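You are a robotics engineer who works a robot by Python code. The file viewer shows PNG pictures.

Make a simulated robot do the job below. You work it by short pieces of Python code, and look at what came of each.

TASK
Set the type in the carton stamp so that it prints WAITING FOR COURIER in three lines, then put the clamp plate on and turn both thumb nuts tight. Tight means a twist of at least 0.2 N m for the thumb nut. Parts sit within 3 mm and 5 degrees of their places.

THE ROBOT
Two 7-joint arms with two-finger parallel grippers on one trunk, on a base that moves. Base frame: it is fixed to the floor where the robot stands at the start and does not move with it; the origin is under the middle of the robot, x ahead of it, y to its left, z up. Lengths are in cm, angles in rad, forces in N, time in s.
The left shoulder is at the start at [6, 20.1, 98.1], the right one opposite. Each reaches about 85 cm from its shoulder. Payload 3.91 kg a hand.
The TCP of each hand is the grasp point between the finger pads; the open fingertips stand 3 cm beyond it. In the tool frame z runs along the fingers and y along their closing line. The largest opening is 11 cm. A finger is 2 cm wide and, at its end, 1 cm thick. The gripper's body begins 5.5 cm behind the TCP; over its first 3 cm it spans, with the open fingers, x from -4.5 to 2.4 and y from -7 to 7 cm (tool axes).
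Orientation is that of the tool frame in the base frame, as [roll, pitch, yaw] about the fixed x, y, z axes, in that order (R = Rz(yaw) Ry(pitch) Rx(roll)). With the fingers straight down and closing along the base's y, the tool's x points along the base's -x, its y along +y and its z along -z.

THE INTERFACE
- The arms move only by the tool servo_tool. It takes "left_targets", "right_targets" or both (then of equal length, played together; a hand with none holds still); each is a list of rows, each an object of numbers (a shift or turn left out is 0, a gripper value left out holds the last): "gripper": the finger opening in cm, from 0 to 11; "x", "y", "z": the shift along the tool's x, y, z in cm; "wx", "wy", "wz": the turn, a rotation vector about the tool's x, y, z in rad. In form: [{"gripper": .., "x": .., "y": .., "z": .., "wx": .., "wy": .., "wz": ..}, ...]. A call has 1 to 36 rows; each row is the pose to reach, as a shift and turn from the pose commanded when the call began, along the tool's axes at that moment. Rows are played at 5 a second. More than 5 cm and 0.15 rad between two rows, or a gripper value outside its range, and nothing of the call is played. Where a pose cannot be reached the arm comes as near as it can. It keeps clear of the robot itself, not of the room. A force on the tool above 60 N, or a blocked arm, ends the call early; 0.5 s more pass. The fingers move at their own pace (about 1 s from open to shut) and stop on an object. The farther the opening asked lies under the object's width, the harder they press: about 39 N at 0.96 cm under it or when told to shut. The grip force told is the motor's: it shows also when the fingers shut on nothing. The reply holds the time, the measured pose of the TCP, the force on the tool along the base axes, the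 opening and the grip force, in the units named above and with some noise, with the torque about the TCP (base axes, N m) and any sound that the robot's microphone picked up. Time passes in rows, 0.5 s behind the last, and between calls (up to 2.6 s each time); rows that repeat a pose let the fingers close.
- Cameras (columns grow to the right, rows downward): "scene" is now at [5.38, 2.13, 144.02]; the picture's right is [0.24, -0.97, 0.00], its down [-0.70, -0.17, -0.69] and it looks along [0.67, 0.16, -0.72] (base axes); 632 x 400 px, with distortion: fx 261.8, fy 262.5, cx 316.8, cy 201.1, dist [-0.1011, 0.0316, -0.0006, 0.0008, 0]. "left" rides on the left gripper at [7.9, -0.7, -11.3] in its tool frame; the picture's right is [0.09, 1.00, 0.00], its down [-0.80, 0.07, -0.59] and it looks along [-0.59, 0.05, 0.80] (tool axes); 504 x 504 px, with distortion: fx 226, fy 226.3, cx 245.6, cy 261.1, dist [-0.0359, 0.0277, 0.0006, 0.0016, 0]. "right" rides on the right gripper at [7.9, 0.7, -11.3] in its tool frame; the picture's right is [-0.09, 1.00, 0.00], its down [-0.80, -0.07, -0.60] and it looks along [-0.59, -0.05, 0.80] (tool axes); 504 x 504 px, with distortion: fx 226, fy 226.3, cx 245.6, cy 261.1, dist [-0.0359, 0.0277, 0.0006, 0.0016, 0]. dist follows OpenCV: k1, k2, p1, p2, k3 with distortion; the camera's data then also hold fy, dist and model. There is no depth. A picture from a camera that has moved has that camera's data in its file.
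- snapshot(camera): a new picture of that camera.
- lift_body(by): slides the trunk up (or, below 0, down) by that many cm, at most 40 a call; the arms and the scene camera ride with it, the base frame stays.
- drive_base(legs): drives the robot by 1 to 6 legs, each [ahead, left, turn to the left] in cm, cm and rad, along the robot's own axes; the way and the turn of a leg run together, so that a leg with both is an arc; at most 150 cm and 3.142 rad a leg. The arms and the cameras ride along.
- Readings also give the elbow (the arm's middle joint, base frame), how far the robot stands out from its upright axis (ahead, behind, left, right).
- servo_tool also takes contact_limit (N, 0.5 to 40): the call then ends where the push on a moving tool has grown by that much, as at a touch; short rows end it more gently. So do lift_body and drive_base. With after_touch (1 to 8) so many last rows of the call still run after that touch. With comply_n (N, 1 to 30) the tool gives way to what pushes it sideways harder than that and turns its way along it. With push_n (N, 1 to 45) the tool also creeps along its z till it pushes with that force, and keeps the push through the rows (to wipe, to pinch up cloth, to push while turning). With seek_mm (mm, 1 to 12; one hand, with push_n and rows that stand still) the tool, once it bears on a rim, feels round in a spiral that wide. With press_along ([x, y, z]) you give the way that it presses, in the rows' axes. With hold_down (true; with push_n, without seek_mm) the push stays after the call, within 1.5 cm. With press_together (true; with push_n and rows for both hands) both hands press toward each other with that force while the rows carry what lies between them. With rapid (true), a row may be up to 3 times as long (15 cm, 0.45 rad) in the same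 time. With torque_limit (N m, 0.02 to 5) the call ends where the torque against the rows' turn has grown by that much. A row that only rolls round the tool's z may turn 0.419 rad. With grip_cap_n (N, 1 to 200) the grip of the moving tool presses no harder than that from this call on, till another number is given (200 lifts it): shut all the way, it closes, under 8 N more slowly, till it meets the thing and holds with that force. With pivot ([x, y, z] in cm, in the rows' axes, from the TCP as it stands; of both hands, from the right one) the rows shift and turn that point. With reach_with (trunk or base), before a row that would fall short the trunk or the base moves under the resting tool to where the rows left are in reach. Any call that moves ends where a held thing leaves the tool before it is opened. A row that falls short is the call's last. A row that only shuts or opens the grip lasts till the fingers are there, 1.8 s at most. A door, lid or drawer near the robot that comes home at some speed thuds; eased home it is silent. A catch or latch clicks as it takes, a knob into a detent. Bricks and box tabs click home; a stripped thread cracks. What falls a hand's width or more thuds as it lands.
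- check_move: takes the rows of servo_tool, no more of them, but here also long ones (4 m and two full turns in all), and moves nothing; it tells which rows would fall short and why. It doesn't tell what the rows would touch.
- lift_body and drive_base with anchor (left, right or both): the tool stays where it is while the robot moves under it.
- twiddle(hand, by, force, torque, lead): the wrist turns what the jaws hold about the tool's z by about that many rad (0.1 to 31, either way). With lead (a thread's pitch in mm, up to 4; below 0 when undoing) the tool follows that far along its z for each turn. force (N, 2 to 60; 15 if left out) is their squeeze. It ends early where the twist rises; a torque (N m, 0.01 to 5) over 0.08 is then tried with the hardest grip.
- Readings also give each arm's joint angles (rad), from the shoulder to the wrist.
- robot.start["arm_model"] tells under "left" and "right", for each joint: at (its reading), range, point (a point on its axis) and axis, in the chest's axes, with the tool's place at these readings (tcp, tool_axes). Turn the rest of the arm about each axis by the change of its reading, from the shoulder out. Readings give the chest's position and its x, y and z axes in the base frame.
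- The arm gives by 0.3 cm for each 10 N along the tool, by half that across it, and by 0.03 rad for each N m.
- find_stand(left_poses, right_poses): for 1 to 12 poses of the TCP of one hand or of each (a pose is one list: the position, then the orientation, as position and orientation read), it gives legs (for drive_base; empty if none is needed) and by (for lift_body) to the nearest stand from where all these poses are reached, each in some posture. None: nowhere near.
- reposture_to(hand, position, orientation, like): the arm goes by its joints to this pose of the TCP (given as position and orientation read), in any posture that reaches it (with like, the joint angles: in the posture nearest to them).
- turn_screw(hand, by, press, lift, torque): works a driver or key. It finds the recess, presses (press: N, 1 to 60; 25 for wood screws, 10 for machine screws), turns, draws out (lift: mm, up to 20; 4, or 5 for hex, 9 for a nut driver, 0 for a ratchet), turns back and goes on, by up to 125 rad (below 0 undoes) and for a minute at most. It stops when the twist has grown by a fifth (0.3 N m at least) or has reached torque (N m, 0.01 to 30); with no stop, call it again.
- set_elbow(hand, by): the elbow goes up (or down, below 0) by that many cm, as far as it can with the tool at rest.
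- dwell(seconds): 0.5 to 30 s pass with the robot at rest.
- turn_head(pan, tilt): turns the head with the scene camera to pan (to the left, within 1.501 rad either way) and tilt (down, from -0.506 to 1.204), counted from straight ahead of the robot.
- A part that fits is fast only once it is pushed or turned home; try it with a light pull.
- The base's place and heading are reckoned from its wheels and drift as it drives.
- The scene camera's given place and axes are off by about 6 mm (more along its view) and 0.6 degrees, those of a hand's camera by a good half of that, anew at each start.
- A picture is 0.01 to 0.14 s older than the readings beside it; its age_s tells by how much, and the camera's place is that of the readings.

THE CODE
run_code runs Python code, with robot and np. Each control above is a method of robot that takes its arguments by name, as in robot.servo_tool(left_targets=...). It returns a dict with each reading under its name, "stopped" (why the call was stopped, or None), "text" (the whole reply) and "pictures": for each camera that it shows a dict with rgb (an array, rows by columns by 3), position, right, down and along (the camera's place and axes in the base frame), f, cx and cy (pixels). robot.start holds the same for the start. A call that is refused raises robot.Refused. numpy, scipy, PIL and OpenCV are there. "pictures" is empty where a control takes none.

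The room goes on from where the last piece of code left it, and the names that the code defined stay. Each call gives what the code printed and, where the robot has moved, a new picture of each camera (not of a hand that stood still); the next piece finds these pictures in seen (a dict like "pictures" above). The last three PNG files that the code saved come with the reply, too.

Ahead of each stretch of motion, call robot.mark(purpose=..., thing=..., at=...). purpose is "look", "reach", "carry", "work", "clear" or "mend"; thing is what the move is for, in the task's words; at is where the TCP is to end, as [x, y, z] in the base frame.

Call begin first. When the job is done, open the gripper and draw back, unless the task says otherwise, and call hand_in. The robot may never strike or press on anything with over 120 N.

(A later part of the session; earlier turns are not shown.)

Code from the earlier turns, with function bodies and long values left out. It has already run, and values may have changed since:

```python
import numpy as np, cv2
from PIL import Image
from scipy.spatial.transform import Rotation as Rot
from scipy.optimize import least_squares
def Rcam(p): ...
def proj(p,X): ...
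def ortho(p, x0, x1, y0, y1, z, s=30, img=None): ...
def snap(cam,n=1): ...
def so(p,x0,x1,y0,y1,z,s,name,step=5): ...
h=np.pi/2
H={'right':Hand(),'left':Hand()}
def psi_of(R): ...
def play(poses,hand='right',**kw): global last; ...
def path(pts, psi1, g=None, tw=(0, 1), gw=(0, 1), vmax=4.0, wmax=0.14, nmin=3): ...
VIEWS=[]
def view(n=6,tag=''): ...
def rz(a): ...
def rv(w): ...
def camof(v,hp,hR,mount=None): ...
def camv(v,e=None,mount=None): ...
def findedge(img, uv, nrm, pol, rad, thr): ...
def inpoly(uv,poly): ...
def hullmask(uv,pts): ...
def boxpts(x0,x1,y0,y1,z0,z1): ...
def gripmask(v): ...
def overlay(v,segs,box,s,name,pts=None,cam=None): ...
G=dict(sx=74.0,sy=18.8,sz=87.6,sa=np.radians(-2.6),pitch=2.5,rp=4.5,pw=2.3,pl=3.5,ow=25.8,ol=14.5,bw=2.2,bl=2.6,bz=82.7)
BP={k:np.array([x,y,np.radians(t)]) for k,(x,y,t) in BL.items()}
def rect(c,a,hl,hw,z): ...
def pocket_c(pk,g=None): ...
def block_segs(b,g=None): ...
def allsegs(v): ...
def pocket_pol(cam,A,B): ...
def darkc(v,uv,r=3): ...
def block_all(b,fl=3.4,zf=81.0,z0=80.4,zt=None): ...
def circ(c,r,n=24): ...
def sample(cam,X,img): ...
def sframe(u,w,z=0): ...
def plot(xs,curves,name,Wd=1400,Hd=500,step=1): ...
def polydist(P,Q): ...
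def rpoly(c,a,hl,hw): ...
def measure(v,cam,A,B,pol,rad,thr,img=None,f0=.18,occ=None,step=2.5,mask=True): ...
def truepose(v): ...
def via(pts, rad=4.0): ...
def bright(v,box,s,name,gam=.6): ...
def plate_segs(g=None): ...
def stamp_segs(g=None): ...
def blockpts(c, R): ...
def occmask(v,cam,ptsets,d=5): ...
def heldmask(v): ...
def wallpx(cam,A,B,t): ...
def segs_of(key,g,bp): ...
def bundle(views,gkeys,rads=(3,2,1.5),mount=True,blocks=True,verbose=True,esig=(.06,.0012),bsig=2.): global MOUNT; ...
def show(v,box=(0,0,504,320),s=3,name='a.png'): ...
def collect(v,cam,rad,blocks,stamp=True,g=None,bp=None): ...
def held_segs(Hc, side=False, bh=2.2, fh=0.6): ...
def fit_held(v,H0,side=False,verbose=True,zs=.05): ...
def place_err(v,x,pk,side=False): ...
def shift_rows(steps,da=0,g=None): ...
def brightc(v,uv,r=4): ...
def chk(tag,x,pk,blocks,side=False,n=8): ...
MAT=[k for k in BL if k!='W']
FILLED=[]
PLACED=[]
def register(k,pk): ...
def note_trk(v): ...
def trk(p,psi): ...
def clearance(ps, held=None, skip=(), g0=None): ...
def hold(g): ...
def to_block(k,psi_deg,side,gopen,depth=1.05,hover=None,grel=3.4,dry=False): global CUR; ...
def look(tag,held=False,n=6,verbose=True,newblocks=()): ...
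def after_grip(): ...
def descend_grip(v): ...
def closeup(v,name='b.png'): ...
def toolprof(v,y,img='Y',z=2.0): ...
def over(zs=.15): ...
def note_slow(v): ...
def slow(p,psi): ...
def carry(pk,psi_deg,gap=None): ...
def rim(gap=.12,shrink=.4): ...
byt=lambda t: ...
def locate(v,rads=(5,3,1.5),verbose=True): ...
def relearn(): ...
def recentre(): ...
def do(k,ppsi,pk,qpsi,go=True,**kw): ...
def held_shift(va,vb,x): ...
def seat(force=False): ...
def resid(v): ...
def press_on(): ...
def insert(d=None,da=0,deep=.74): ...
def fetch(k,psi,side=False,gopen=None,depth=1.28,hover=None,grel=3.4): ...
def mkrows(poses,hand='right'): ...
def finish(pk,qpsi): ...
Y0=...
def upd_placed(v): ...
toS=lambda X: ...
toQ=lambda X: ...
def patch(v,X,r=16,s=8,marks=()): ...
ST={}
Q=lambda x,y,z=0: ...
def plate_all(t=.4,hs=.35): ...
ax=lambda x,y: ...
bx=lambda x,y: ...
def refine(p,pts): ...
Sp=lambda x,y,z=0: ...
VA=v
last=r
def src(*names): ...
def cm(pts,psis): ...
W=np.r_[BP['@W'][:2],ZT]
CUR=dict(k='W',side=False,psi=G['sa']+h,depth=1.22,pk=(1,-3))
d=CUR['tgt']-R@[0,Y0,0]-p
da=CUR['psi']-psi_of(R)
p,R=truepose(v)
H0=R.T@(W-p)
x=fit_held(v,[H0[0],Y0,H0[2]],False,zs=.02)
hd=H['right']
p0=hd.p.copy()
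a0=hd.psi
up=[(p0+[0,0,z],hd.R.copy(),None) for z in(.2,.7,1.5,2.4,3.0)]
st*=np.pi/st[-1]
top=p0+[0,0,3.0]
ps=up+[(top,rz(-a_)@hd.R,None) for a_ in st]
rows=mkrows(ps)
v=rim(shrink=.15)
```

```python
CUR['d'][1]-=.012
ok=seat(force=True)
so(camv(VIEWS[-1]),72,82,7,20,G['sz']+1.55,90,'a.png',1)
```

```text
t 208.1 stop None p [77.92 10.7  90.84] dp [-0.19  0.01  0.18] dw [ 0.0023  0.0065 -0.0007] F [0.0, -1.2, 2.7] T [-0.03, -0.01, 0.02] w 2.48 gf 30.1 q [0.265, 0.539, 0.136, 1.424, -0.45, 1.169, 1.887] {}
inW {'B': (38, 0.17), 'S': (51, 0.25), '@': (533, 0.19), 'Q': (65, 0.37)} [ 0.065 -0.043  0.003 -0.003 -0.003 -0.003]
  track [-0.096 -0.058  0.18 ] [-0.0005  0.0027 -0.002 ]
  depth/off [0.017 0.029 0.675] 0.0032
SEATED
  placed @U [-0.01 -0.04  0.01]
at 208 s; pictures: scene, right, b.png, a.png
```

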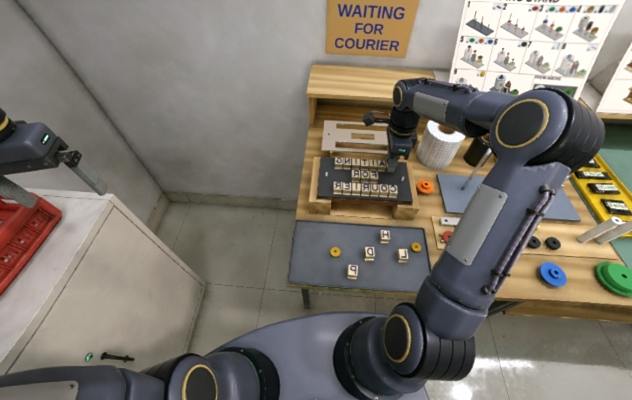

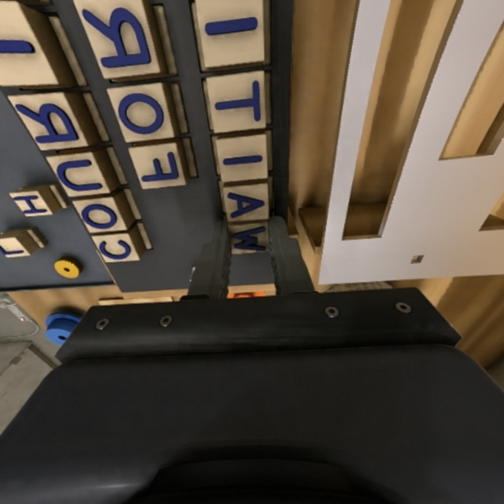

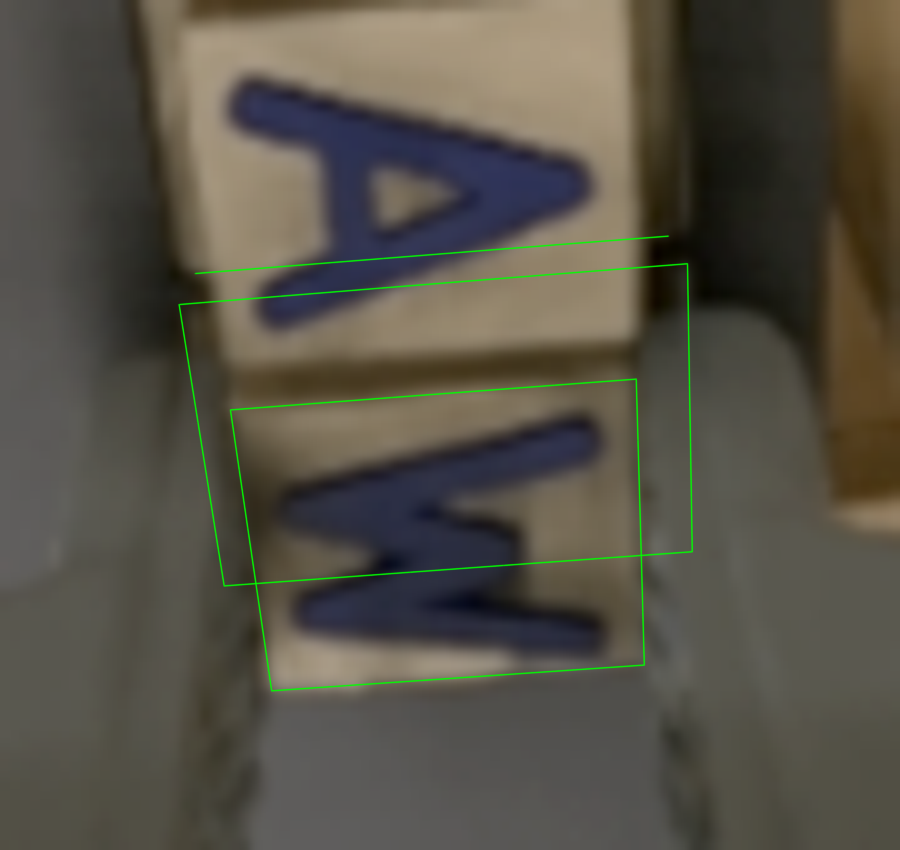

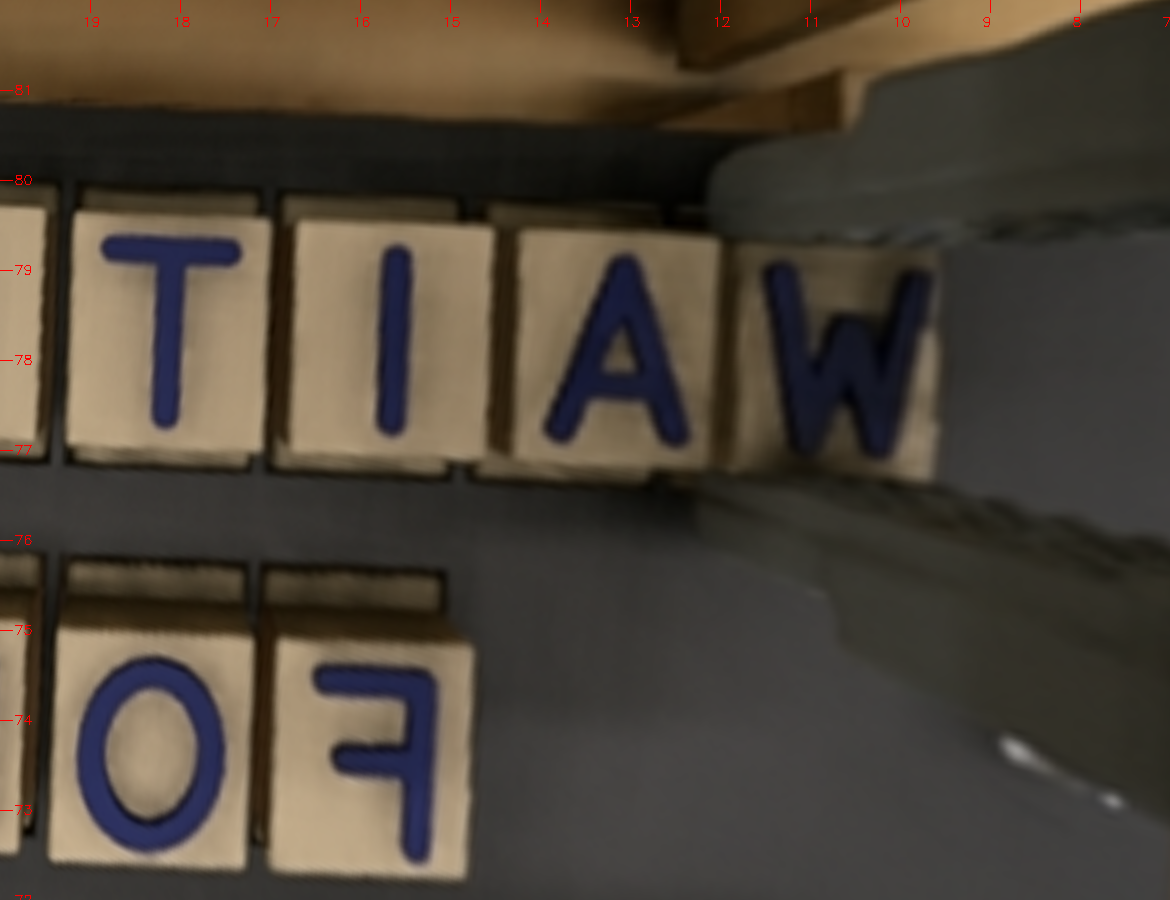

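```python
hd=H['right']; PSI_P=G['pa']-h; OFF=1.25
PT=Q(0,OFF,0); PT[2]=G['pz']-.45-.1+3; print(PT)
end=PT+[0,0,1.55]-np.array([-.12,-.05,.1]); p0=hd.p.copy(); g_old=hd.g; hd.g=3.4
pts=via([p0,[p0[0],p0[1],94.4],[end[0],end[1],94.2],end],[1.6,1.6])
ps=hold(3.4)+path(pts,PSI_P,g=7.6,gw=(.2,.75),vmax=3.8)
print(len(ps),clearance(ps),robot.check_move(right_targets=mkrows(ps))['text']); hd.g=g_old
robot.mark(purpose='reach',thing='clamp plate',at=[float(u) for u in PT])
r=play(ps); v=look('hovP',n=8); show(v,box=(0,0,504,504),s=2)
p,R=truepose(v); print(PT-p,psi_of(R)-PSI_P)
sc=snap('scene',6); crop_=sc['rgb'][50:230,280:460]; Image.fromarray(crop_).resize((1260,1260),Image.LANCZOS).save('b.png')
```

```text
[90.94649514 18.88872357 90.70304131]
9 {'stamp': -0.03, '@A': 0.47, '@W': 0.33} every row is in reach
t 210.8 stop None p [90.87 19.07 92.19] dp [-0.2   0.13  0.04] dw [ 0.002   0.0005 -0.0002] F [-0.2, -0.2, 0.5] T [0.02, -0.04, 0.0] w 7.63 gf 0.0 q [0.08, 1.018, 0.11, 0.579, -0.442, 1.539, 1.852] {}
hovP {'S': (31, 0.11), '@': (267, 0.11), 'Q': (125, 0.25)} [ 0.179 -0.005  0.028  0.001  0.    -0.002]
  track [-0.004  0.022  0.173] [ 0.0025  0.001  -0.0009]
[-0.11630312 -0.07229189 -1.62281519] -0.0008924261745095752
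at 211 s; pictures: scene, right, a.png, b.png
```

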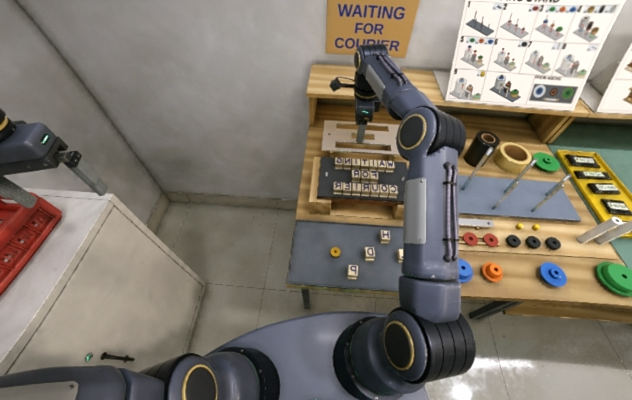

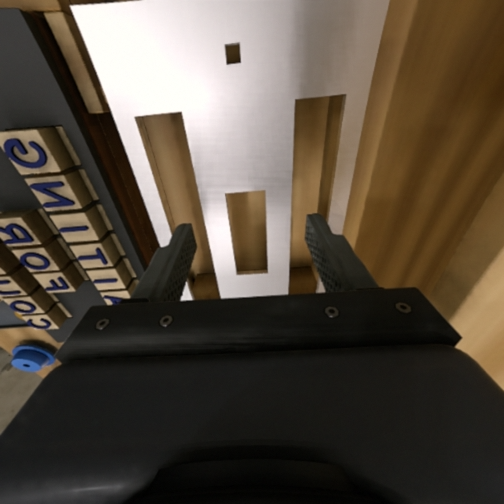

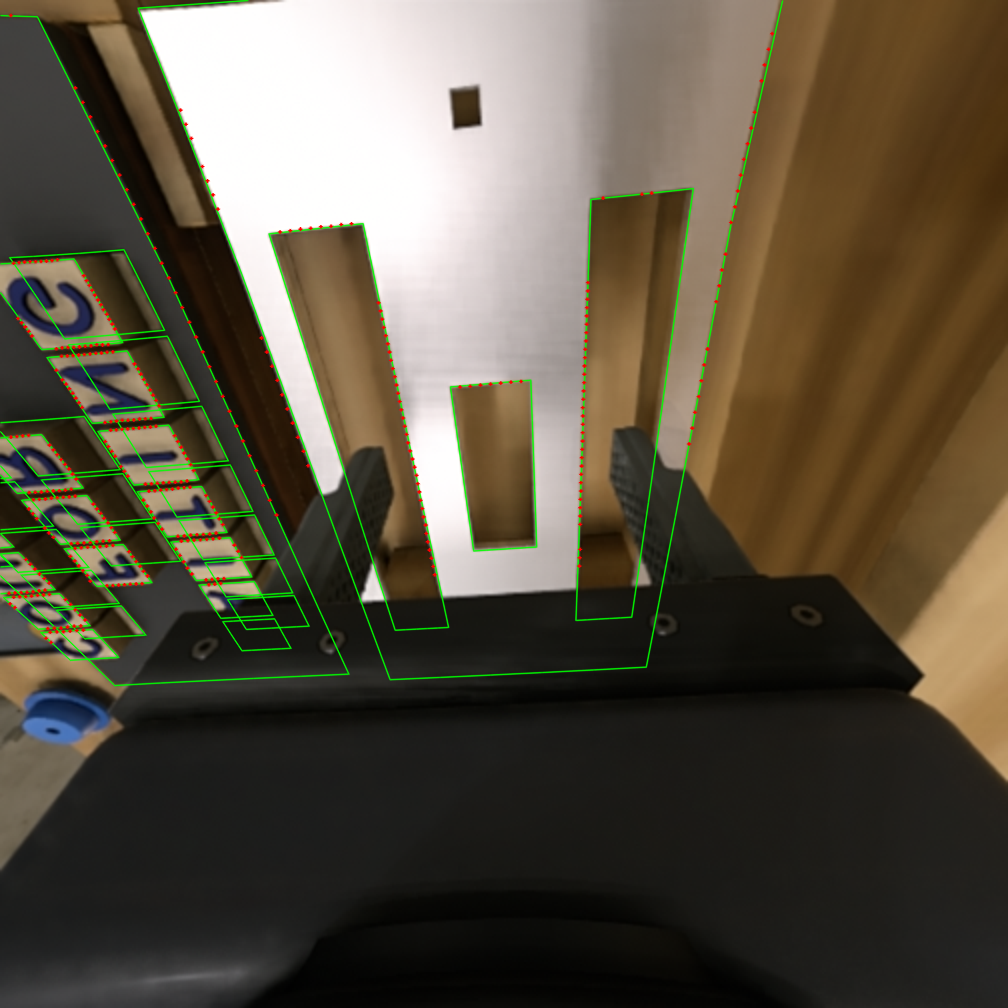

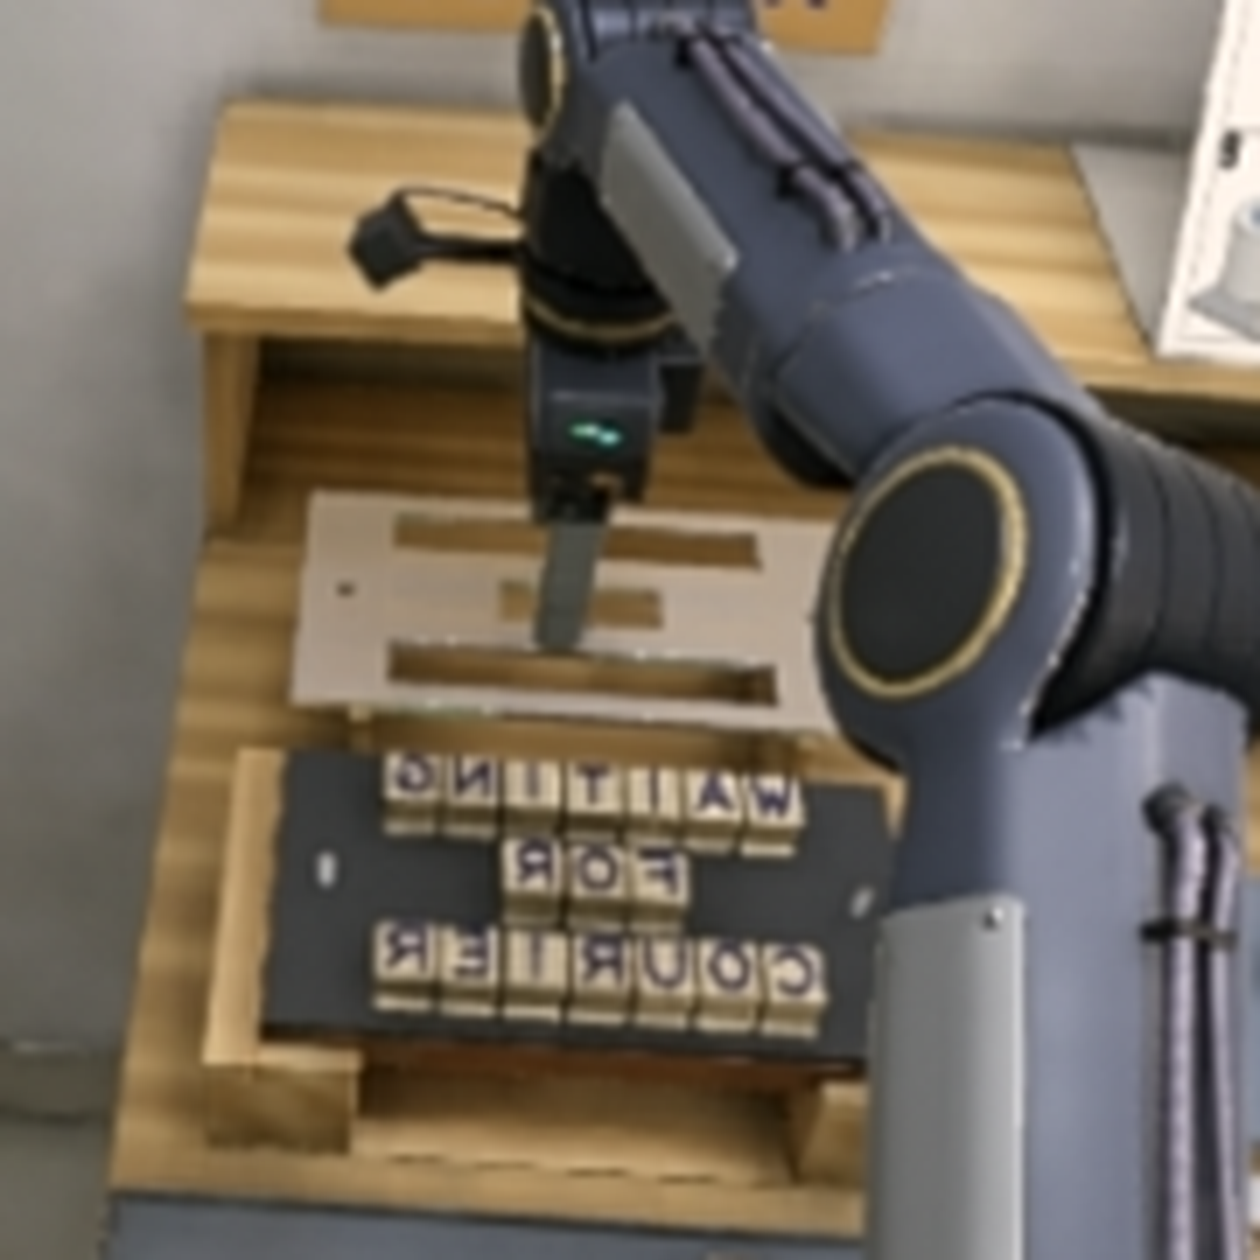

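```python
va=VA
im=np.array(ortho(camv(va),66,81.5,8,28.5,G['sz']+1.6,55))
Image.fromarray(im[:,::-1]).save('a.png')
sh=lambda z,x=100.1:(np.array([x-.043*12,4,z]),np.array([x+.043*12,28,z]))
overlay(v,[sh(97),sh(95.5)],(252,0,504,504),3,'b.png')
p,R=truepose(v); print(p,[np.round(p+R@[x_,7,-5.5],2) for x_ in(-4.5,2.4)])
```

```text
[91.06279826 18.96101546 92.32585651] [array([97.87, 14.15, 97.81]), array([98.17, 21.04, 97.82])]
at 211 s; pictures: a.png, b.png
```

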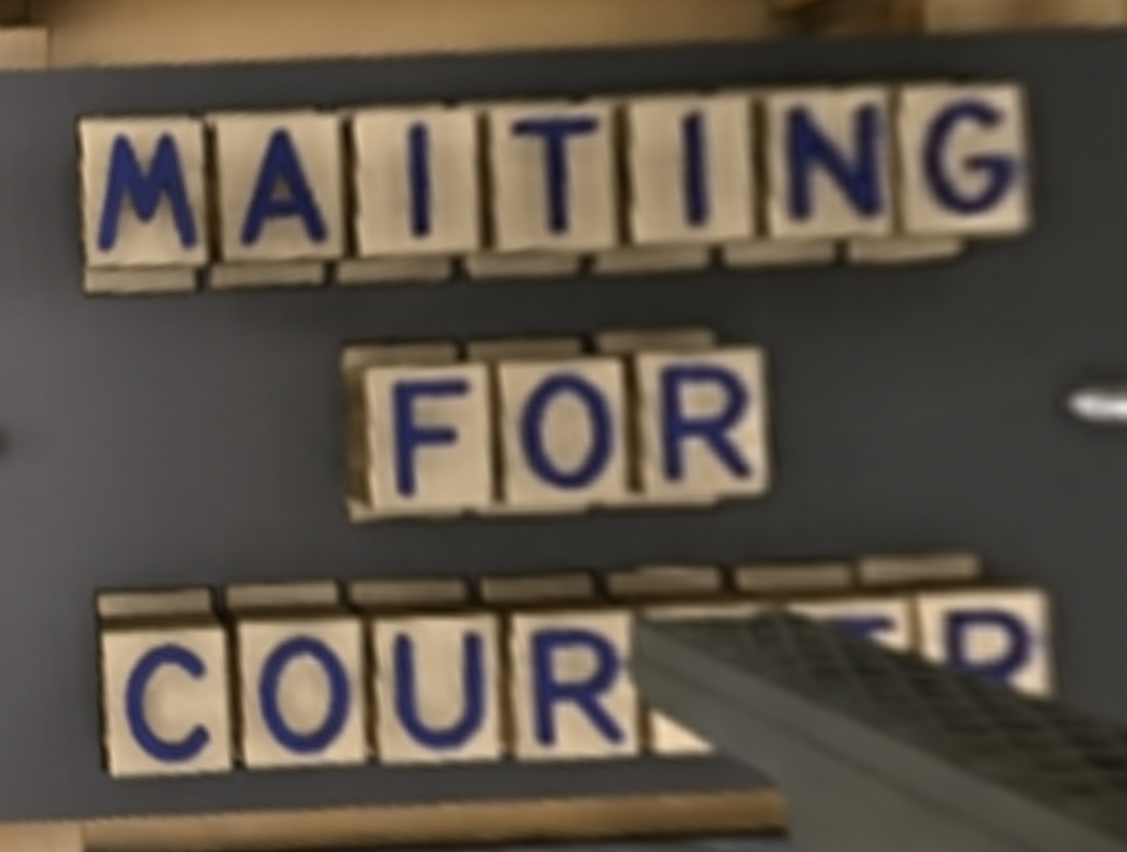

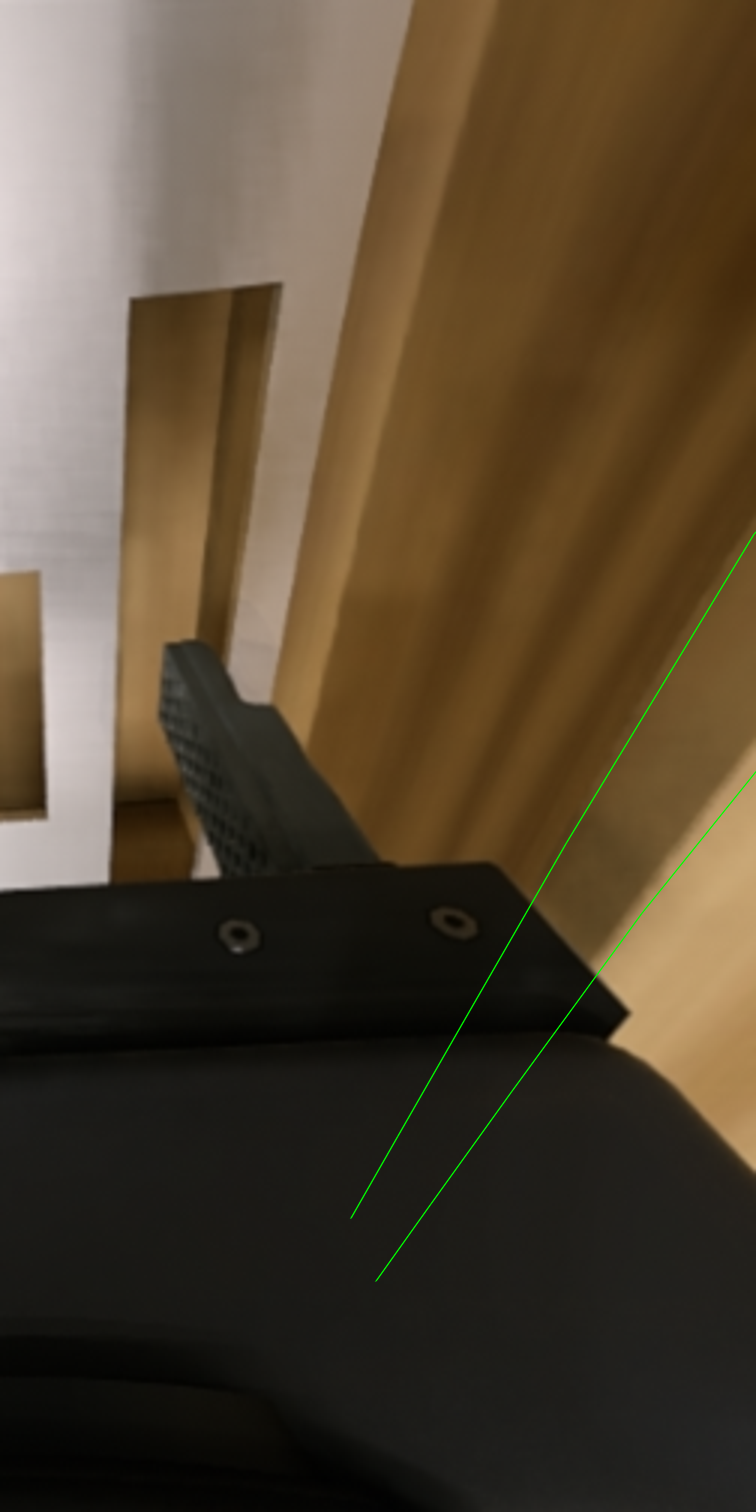

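```python
p,R=truepose(v); hd=H['right']
d=PT-R@[0,Y0,0]-p; d[2]-=.02; da=PSI_P-psi_of(R)
rows=shift_rows([[d[0]*.8,d[1]*.8,d[2]*.25],[d[0],d[1],d[2]*.6],[d[0],d[1],d[2]*.9],d],da)
r=play(rows+[(rows[-1][0],rows[-1][1],5.4)])
v=look('gripP',n=8); show(v,box=(0,0,504,330),s=3); VP=v
p,R=truepose(v); print('plate in tool',R.T@(Q(0,0,0)-p),psi_of(R)-PSI_P, last['right_force'])
tags=[u['tag'] for u in VIEWS]; ie=max(i for i,t in enumerate(tags) if t=='inE'); print(tags[ie:])
ims=[np.array(ortho(camv(u),66.5,72,19,28.5,G['sz']+1.6,50))[:,::-1] for u in (VIEWS[ie],[u for u in VIEWS if u['tag']=='overW'][-2],[u for u in VIEWS if u['tag']=='hovP'][-1])]
Image.fromarray(np.concatenate(ims,0)).save('b.png')
```

```text
t 212.6 stop None p [90.86 19.06 90.74] dp [-0.11  0.19  0.23] dw [ 0.0001  0.0026 -0.0031] F [1.2, 0.3, 0.0] T [0.05, 0.09, -0.01] w 6.37 gf 36.7 q [0.091, 1.023, 0.106, 0.621, -0.44, 1.496, 1.861] {}
gripP {'S': (31, 0.07), '@': (221, 0.12), 'Q': (82, 0.14)} [ 0.208 -0.091 -0.06   0.001  0.     0.   ]
  track [0.013 0.112 0.111] [ 0.0005  0.0028 -0.0021]
plate in tool [-1.34124418 -0.02186425  2.36811257] -0.0012354442684596734 [1.2, 0.3, 0.0]
['inE', 'gripA', 'overA', 'overA', 'inA', 'gripR1', 'overR1', 'overR1', 'inR1', 'gripI3', 'overI3', 'overI3', 'inI3', 'gripR3', 'overR3', 'overR3', 'inR3', 'gripI2', 'overI2', 'overI2', 'inI2', 'gripR2', 'overR2', 'overR2', 'inR2', 'gripN', 'overN', 'overN', 'inN', 'gripU', 'overU', 'overU', 'inU', 'allset', 'afterturn', 'hovW', 'gripW', 'overW', 'overW', 'inW', 'hovP', 'gripP']
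at 213 s; pictures: scene, right, a.png, b.png
```

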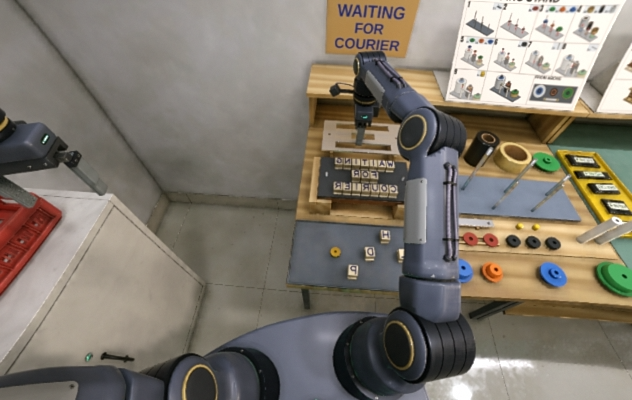

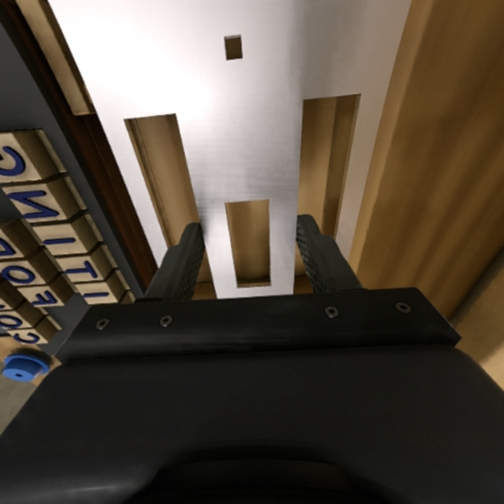

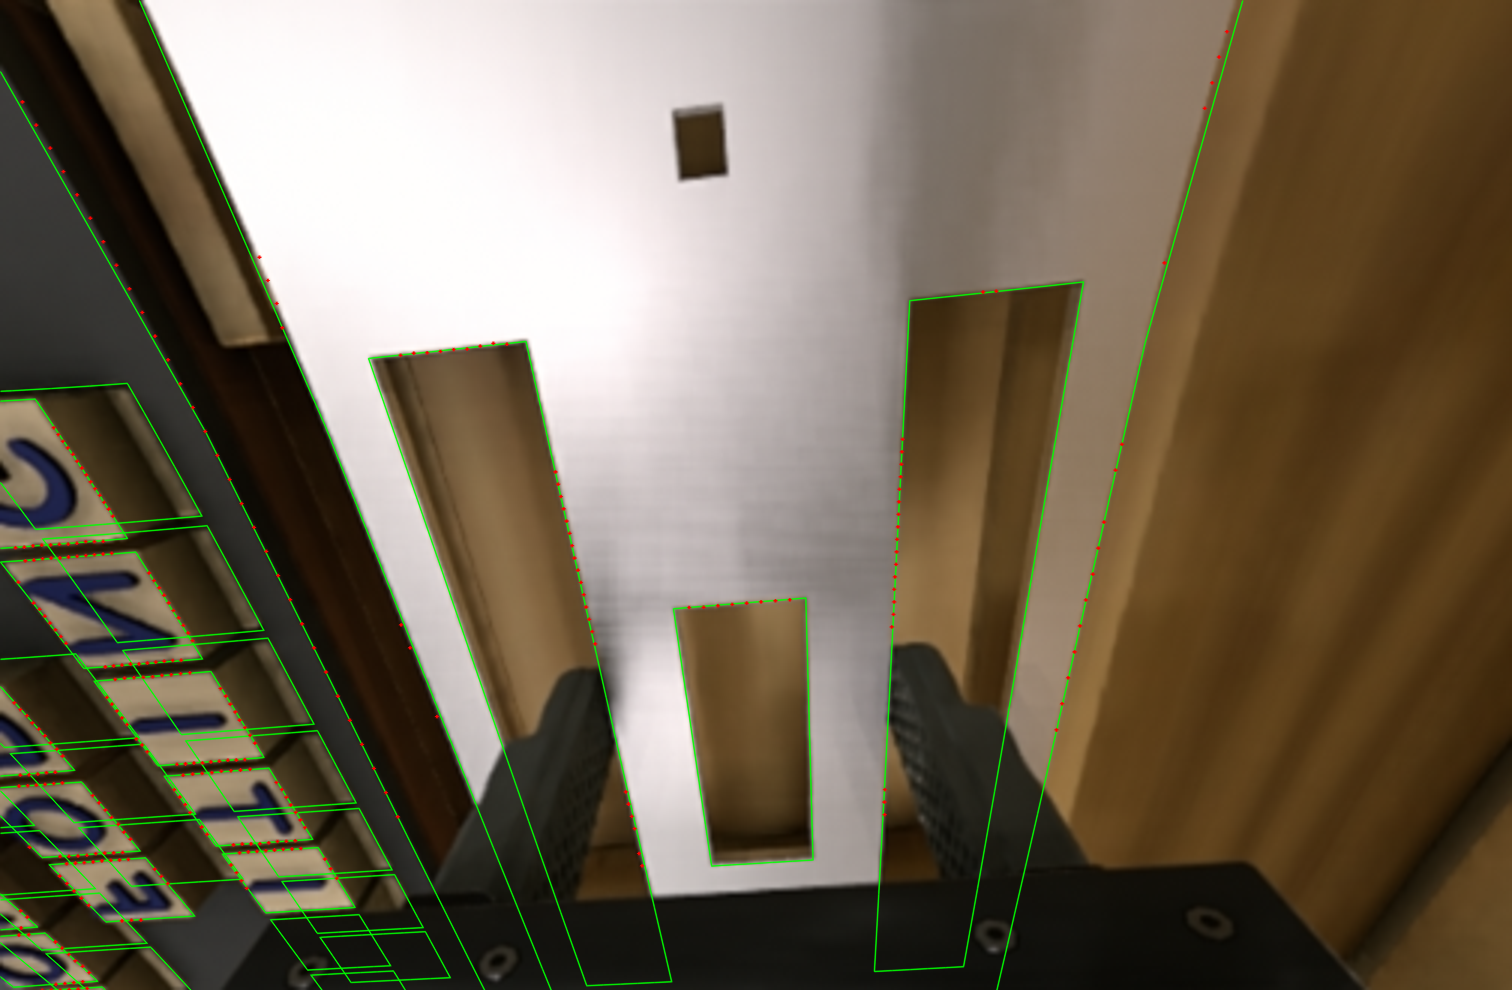

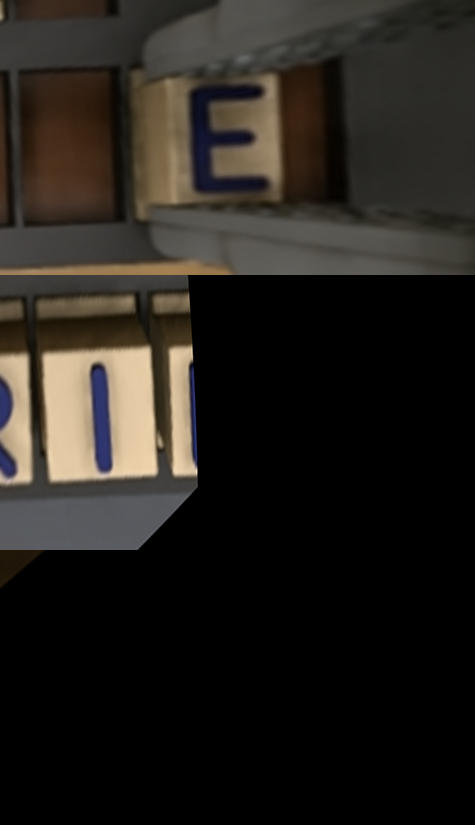

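```python
PT_=.45
def pl_rects():
    z=0; c0=np.zeros(3)
    Rs=[rect(c0,0,G['ql']/2,G['qw']/2,z)]+[rect(np.array([r_*G['rp'],0,0]),0,G['sl']/2,ln/2,z) for r_,ln in((1,G['s7']),(0,G['s3']),(-1,G['s7']))]+[rect(np.array([0,s_*10.9,0]),0,.35,.35,z) for s_ in(-1,1)]
    return [[(np.array(A,float),np.array(B,float)) for A,B in r_] for r_ in Rs]
PR=pl_rects()
def plT(x): return x[:3],rv(x[3:])@PL_R0
p,R=truepose(VP); PL_R0=R.T@rz(G['pa']); PX=np.r_[R.T@(Q(0,0,0)-p),0,0,0]; PX0=PX.copy()
def fit_plate(v,x0,rads=(4,2,1.2),verbose=True,sig=(.3,.3,.3,.03,.03,.03)):
    cf=camof(v,np.zeros(3),np.eye(3)); img=v['rgb'][...,2].astype(float); gm=gripmask(v); x=x0.copy()
    for rad in rads:
        t,Rp=plT(x); cl=Rp.T@(cf['position']-t); L=[];U=[];N=[];ID=[]
        for j,r_ in enumerate(PR):
            cen=np.mean([A for A,B in r_],0)
            for e,(A,B) in enumerate(r_):
                m=(A+B)/2; free=(m-cen)/np.linalg.norm(m-cen)*(1 if j==0 else -1)
                if (cl-m)@free>0: continue      # the wall is seen there
                ln=np.linalg.norm(B-A); n=max(4,int(ln*3)); f0=min(.3,.2/ln); P=A+np.linspace(f0,1-f0,n)[:,None]*(B-A); X=P@Rp.T+t
                c=(X-cf['position'])@Rcam(cf).T; k=(np.abs(c[:,:2])<1.15*c[:,2:]).all(1)
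                if k.sum()<2: continue
                P=P[k]; X=X[k]; uv=proj(cf,X); tg=proj(cf,X+.01*Rp@(B-A)/ln)-uv; tg/=np.linalg.norm(tg,axis=1)[:,None]; nr=np.c_[-tg[:,1],tg[:,0]]
                nr*=np.sign(((proj(cf,X-.01*Rp@free)-uv)*nr).sum(1))[:,None]
                k=(uv>4).all(1)&(uv<499).all(1); k[k]&=gm[uv[k,1].astype(int),uv[k,0].astype(int)]==0
                if k.sum()<2: continue
                tt,ok,_=findedge(img,uv[k],nr[k],np.ones(k.sum()),rad,10)
                L.append(P[k][ok]); U.append((uv[k]+tt[:,None]*nr[k])[ok]); N.append(nr[k][ok]); ID+=[j*10+e]*ok.sum()
        L,U,N,ID=np.concatenate(L),np.concatenate(U),np.concatenate(N),np.array(ID)
        def f(x,raw=False):
            t,Rp=plT(x); d=((proj(cf,L@Rp.T+t)-U)*N).sum(1)
            return d if raw else np.r_[np.sign(d)*np.sqrt(np.log1p((d/max(.35,rad/4))**2)),(x-x0)/sig]
        x=least_squares(f,x).x
    d=f(x,True); v['puv']=U; v['px']=x; v['pres']=(ID,d)
    if verbose: print('plate',np.round(x,4),{int(i):(int((ID==i).sum()),round(float(np.median(d[ID==i])),2)) for i in sorted(set(ID))})
    return x
def pmask(v,x):
    cf=camof(v,np.zeros(3),np.eye(3)); t,Rp=plT(x); uu,ww=np.meshgrid(np.arange(504),np.arange(504))
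    global RAYS
    if 'RAYS' not in globals():
        K=np.array([[v['f'],0,v['cx']],[0,v.get('fy',v['f']),v['cy']],[0,0,1.]])
        q=cv2.undistortPoints(np.c_[uu.ravel(),ww.ravel()].astype(float)[:,None],K,np.array(v['dist'],float))[:,0]; RAYS=np.c_[q,np.ones(len(q))]
    D=RAYS@Rcam(cf)@Rp; c=Rp.T@(cf['position']-t); m=np.zeros(len(D),bool)
    for z in(0,-PT_):
        s=(z-c[2])/D[:,2]; P=c+s[:,None]*D; ax_,ay=np.abs(P[:,0]),np.abs(P[:,1])
        m|=(s>0)&(ax_<G['ql']/2)&(ay<G['qw']/2)&~((np.abs(ax_-G['rp'])<G['sl']/2)&(ay<G['s7']/2))&~((ax_<G['sl']/2)&(ay<G['s3']/2))
    return cv2.dilate(m.reshape(504,504).astype(np.uint8)*255,np.ones((5,5),np.uint8))
_heldmask0=heldmask
def heldmask(v): return v['pmask'] if 'pmask' in v else _heldmask0(v)
def plate_world(v):
    p,R=truepose(v); t,Rp=plT(v['px']); return p+R@t,R@Rp
def lookP(tag,n=8):
    global PX
    v=view(n,tag); PX=fit_plate(v,PX); v['pmask']=pmask(v,PX); v['held']=True; v['plate']=False; v['side']=False; v['blocks']=list(MAT)+PLACED; v['filled']=list(FILLED)
    locate(v); p,R=truepose(v); print('  track',np.round(p-v['cmd'][0],3),np.round(Rot.from_matrix(R@v['cmd'][1].T).as_rotvec(),4))
    c,Rw=plate_world(v); print('  plate in stamp frame',np.round(rz(G['sa']).T@(c-Sp(0,0)),3),np.round(Rot.from_matrix(rz(G['sa']).T@Rw).as_rotvec(),4)); return v
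def showP(v,box=(0,0,504,320),s=3,name='a.png'):
    c,Rw=plate_world(v); sg=[(c+Rw@A,c+Rw@B) for r_ in PR for A,B in r_]
    overlay(v,sg+[s_ for k in PLACED for s_ in segs_of(k,G,BP)],box,s,name,np.r_[v['uv'],v['puv']])
PXg=fit_plate(VP,PX); print(np.round(PX,3)); m=pmask(VP,PXg); print(m.mean())
hd=H['right']; ps=shift_rows([[0,0,z] for z in(.2,.7,1.5,2.4,3.0,3.2)])
goal=Sp(0,1.34,0)+[0,0,4.8]
robot.mark(purpose='carry',thing='clamp plate',at=[float(u) for u in goal])
r=play(ps); v=lookP('liftP'); showP(v)
```

```text
plate [-1.3317e+00 -1.1300e-02  2.3740e+00  4.5000e-03 -1.9000e-03  1.2000e-03] {0: (34, -0.0), 2: (37, 0.03), 11: (8, -0.29), 12: (26, -0.25), 21: (8, 0.18), 30: (25, -0.08), 31: (8, 0.11), 50: (4, -0.27)}
[-1.341 -0.022  2.368  0.     0.     0.   ]
71.57318830309902
t 214.3 stop None p [91.   18.85 93.85] dp [ 0.03 -0.02  0.14] dw [ 0.0021  0.0025 -0.0031] F [0.0, 0.4, -3.8] T [0.05, 0.01, 0.02] w 6.37 gf 36.1 q [0.07, 1.014, 0.103, 0.539, -0.435, 1.583, 1.84] {}
plate [-1.3299e+00 -8.4000e-03  2.3646e+00  4.4000e-03 -2.0000e-03  1.1000e-03] {0: (34, 0.03), 2: (37, 0.02), 11: (8, -0.24), 12: (25, -0.3), 21: (8, 0.19), 30: (23, -0.08), 31: (8, 0.08), 50: (4, -0.27)}
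liftP {'B': (3, 0.82), 'S': (42, 0.05), '@': (296, 0.08)} [ 0.105 -0.062 -0.043  0.    -0.001 -0.001]
  track [ 0.075 -0.081  0.144] [ 0.0028  0.0012 -0.0026]
  plate in stamp frame [17.32 -0.18  3.79] [ 0.0004  0.003  -0.0032]
at 214 s; pictures: scene, right, a.png
```

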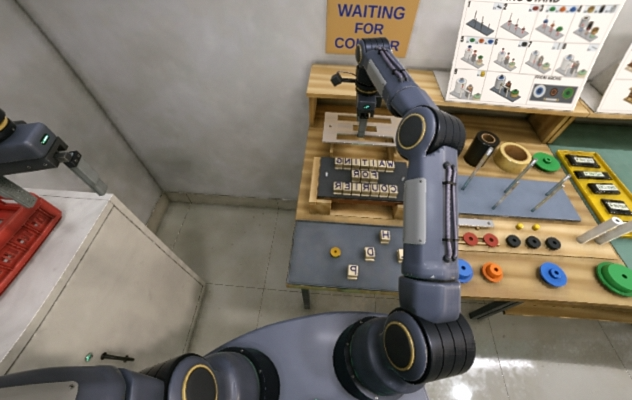

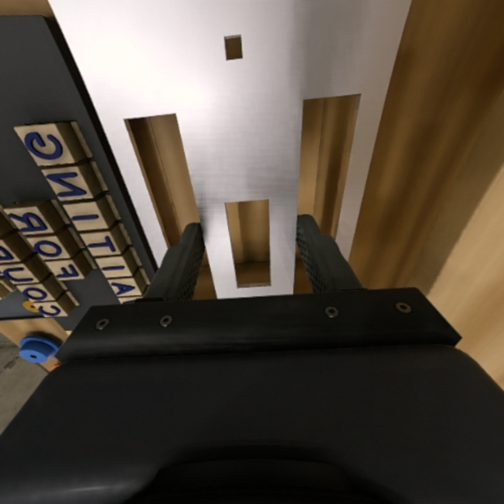

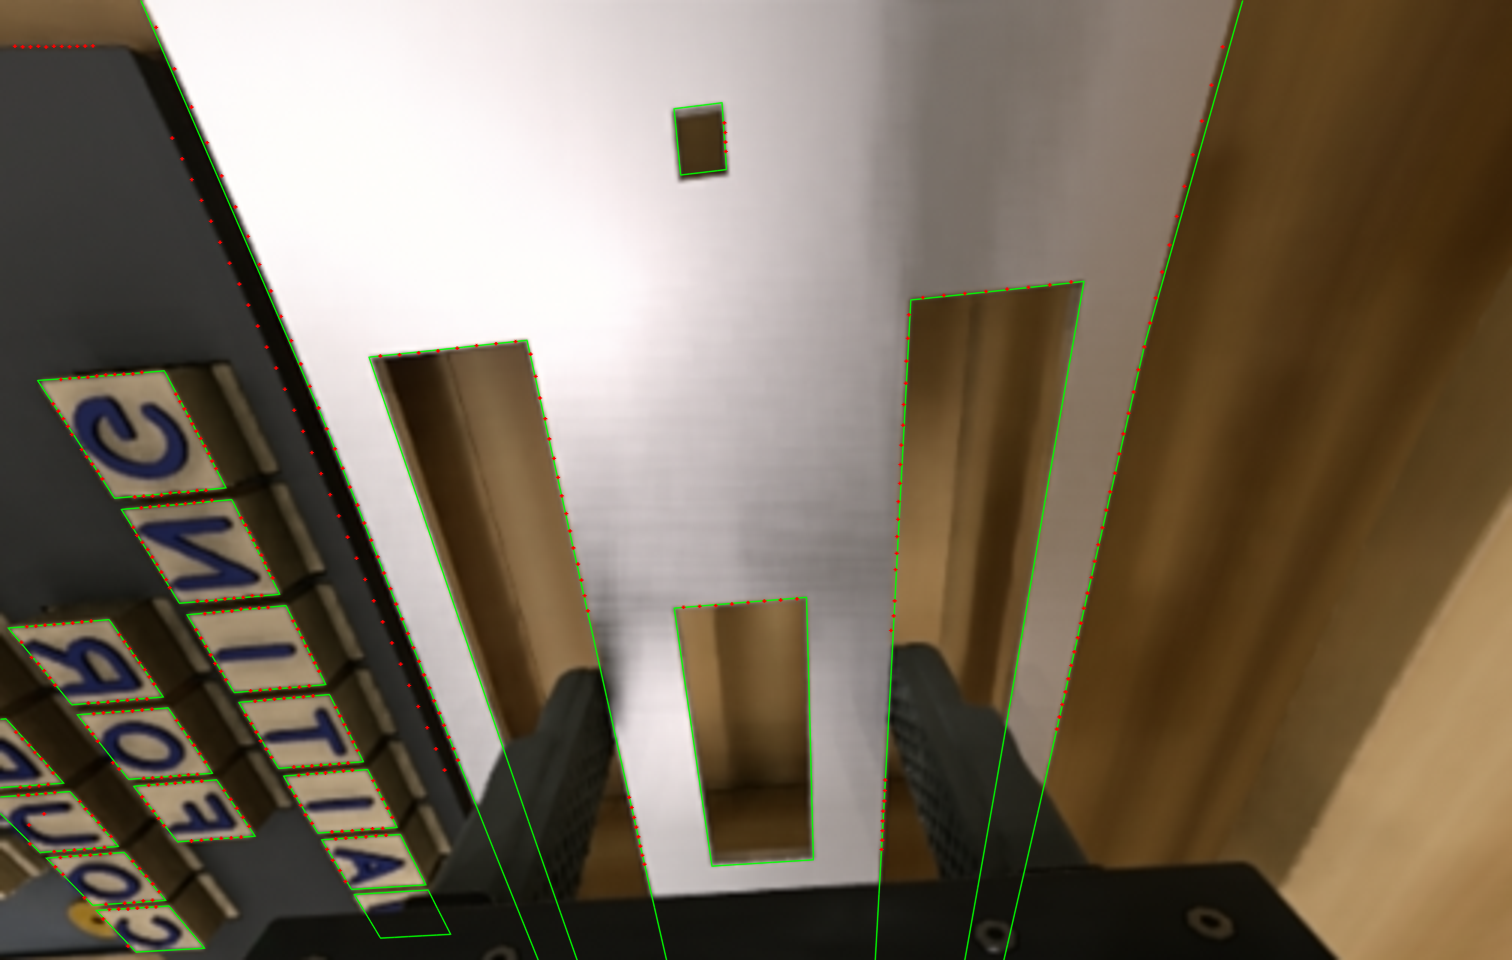

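```python
TH=np.radians(7)
def plate_goal(b,th=TH,dy=0.,dx=0.,dpsi=0.):
    Rw=rz(G['sa']+dpsi)@rv([-th,0,0]); hole=Sp(dx,10.9+dy,b+PT_/2); c=hole-Rw@[0,10.9,-PT_/2]
    t,Rp=plT(PX); R=Rw@Rp.T; return c-R@t,R
def hole_err(v):
    c,Rw=plate_world(v); S=rz(G['sa']).T
    for nm,Y in(('hole',10.9),('mid',0),('far',-10.9)): print('  ',nm,np.round(S@(c+Rw@[0,Y,-PT_/2]-Sp(0,Y,PT_/2)),3),end='')
    p,R=truepose(v); print('  tips',np.round([(p+R@[1,s_*3.7,3])[2]-G['sz'] for s_ in(-1,1)],2))
def blend(p1,R1,fr,fw=None,ctrl=None):
    hd=H['right']; w=Rot.from_matrix(R1@hd.R.T).as_rotvec(); fw=fr if fw is None else fw
    return [(hd.p+(p1-hd.p)*f_,rv(w*g_)@hd.R,None) for f_,g_ in zip(fr,fw)]
hd=H['right']; pg,Rg=plate_goal(2.15); e=np.array([-.08,-.04,.12]); ew=np.array([.0015,.0025,-.002])
p1=pg-e; R1=rv(-ew)@Rg; n=10; u=np.arange(1,n+1)/n; fr=u*u*(3-2*u)
ps=blend(p1,R1,fr); hd.psi_to=hd.psi
print(p1,robot.check_move(right_targets=mkrows(ps))['text'])
t,Rp=plT(PX); print('lowest',[round(float((p_+R_@(t+Rp@[0,10.9,-PT_]))[2]-G['sz']),2) for p_,R_,_ in ps])
r=play(ps); v=lookP('overP'); hole_err(v); showP(v)
vb=dict(v); c,Rw=plate_world(v); overlay(v,[(c+Rw@A,c+Rw@B) for A,B in PR[5]]+[(A,B) for A,B in circ(ST['l'],.3)] if False else [(c+Rw@A,c+Rw@B) for A,B in PR[5]],(205,15,265,80),14,'b.png')
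```

```text
[73.82893721 20.10071701 93.6912682 ] every row is in reach
lowest [3.14, 3.05, 2.92, 2.76, 2.59, 2.42, 2.26, 2.14, 2.05, 2.02]
t 216.7 stop None p [73.83 20.17 93.87] dp [0.   0.07 0.18] dw [ 0.0032 -0.0015  0.0007] F [0.5, 0.3, -2.9] T [0.03, -0.02, 0.01] w 6.37 gf 36.4 q [-0.04, 0.51, 0.096, 1.529, -0.534, 1.246, 2.197] {}
plate [-1.3318e+00 -9.5000e-03  2.3811e+00  2.4000e-03 -1.1000e-03  9.0000e-04] {0: (34, 0.01), 2: (37, 0.01), 11: (8, -0.17), 12: (26, -0.07), 21: (8, 0.26), 30: (25, -0.01), 31: (8, 0.02), 50: (4, -0.48)}
overP {'B': (49, 0.24), 'S': (2, 0.4), '@': (177, 0.13)} [-0.014 -0.086 -0.005 -0.    -0.    -0.001]
  track [-0.137 -0.004  0.111] [ 0.0028 -0.0011  0.0004]
  plate in stamp frame [-0.048  0.142  3.9  ] [-0.1199 -0.0057  0.0025]
   hole [-0.07   0.036  2.147]   mid [-0.047  0.115  3.451]   far [-0.023  0.193  4.755]  tips [2.99 3.03]
at 217 s; pictures: scene, right, a.png, b.png
```

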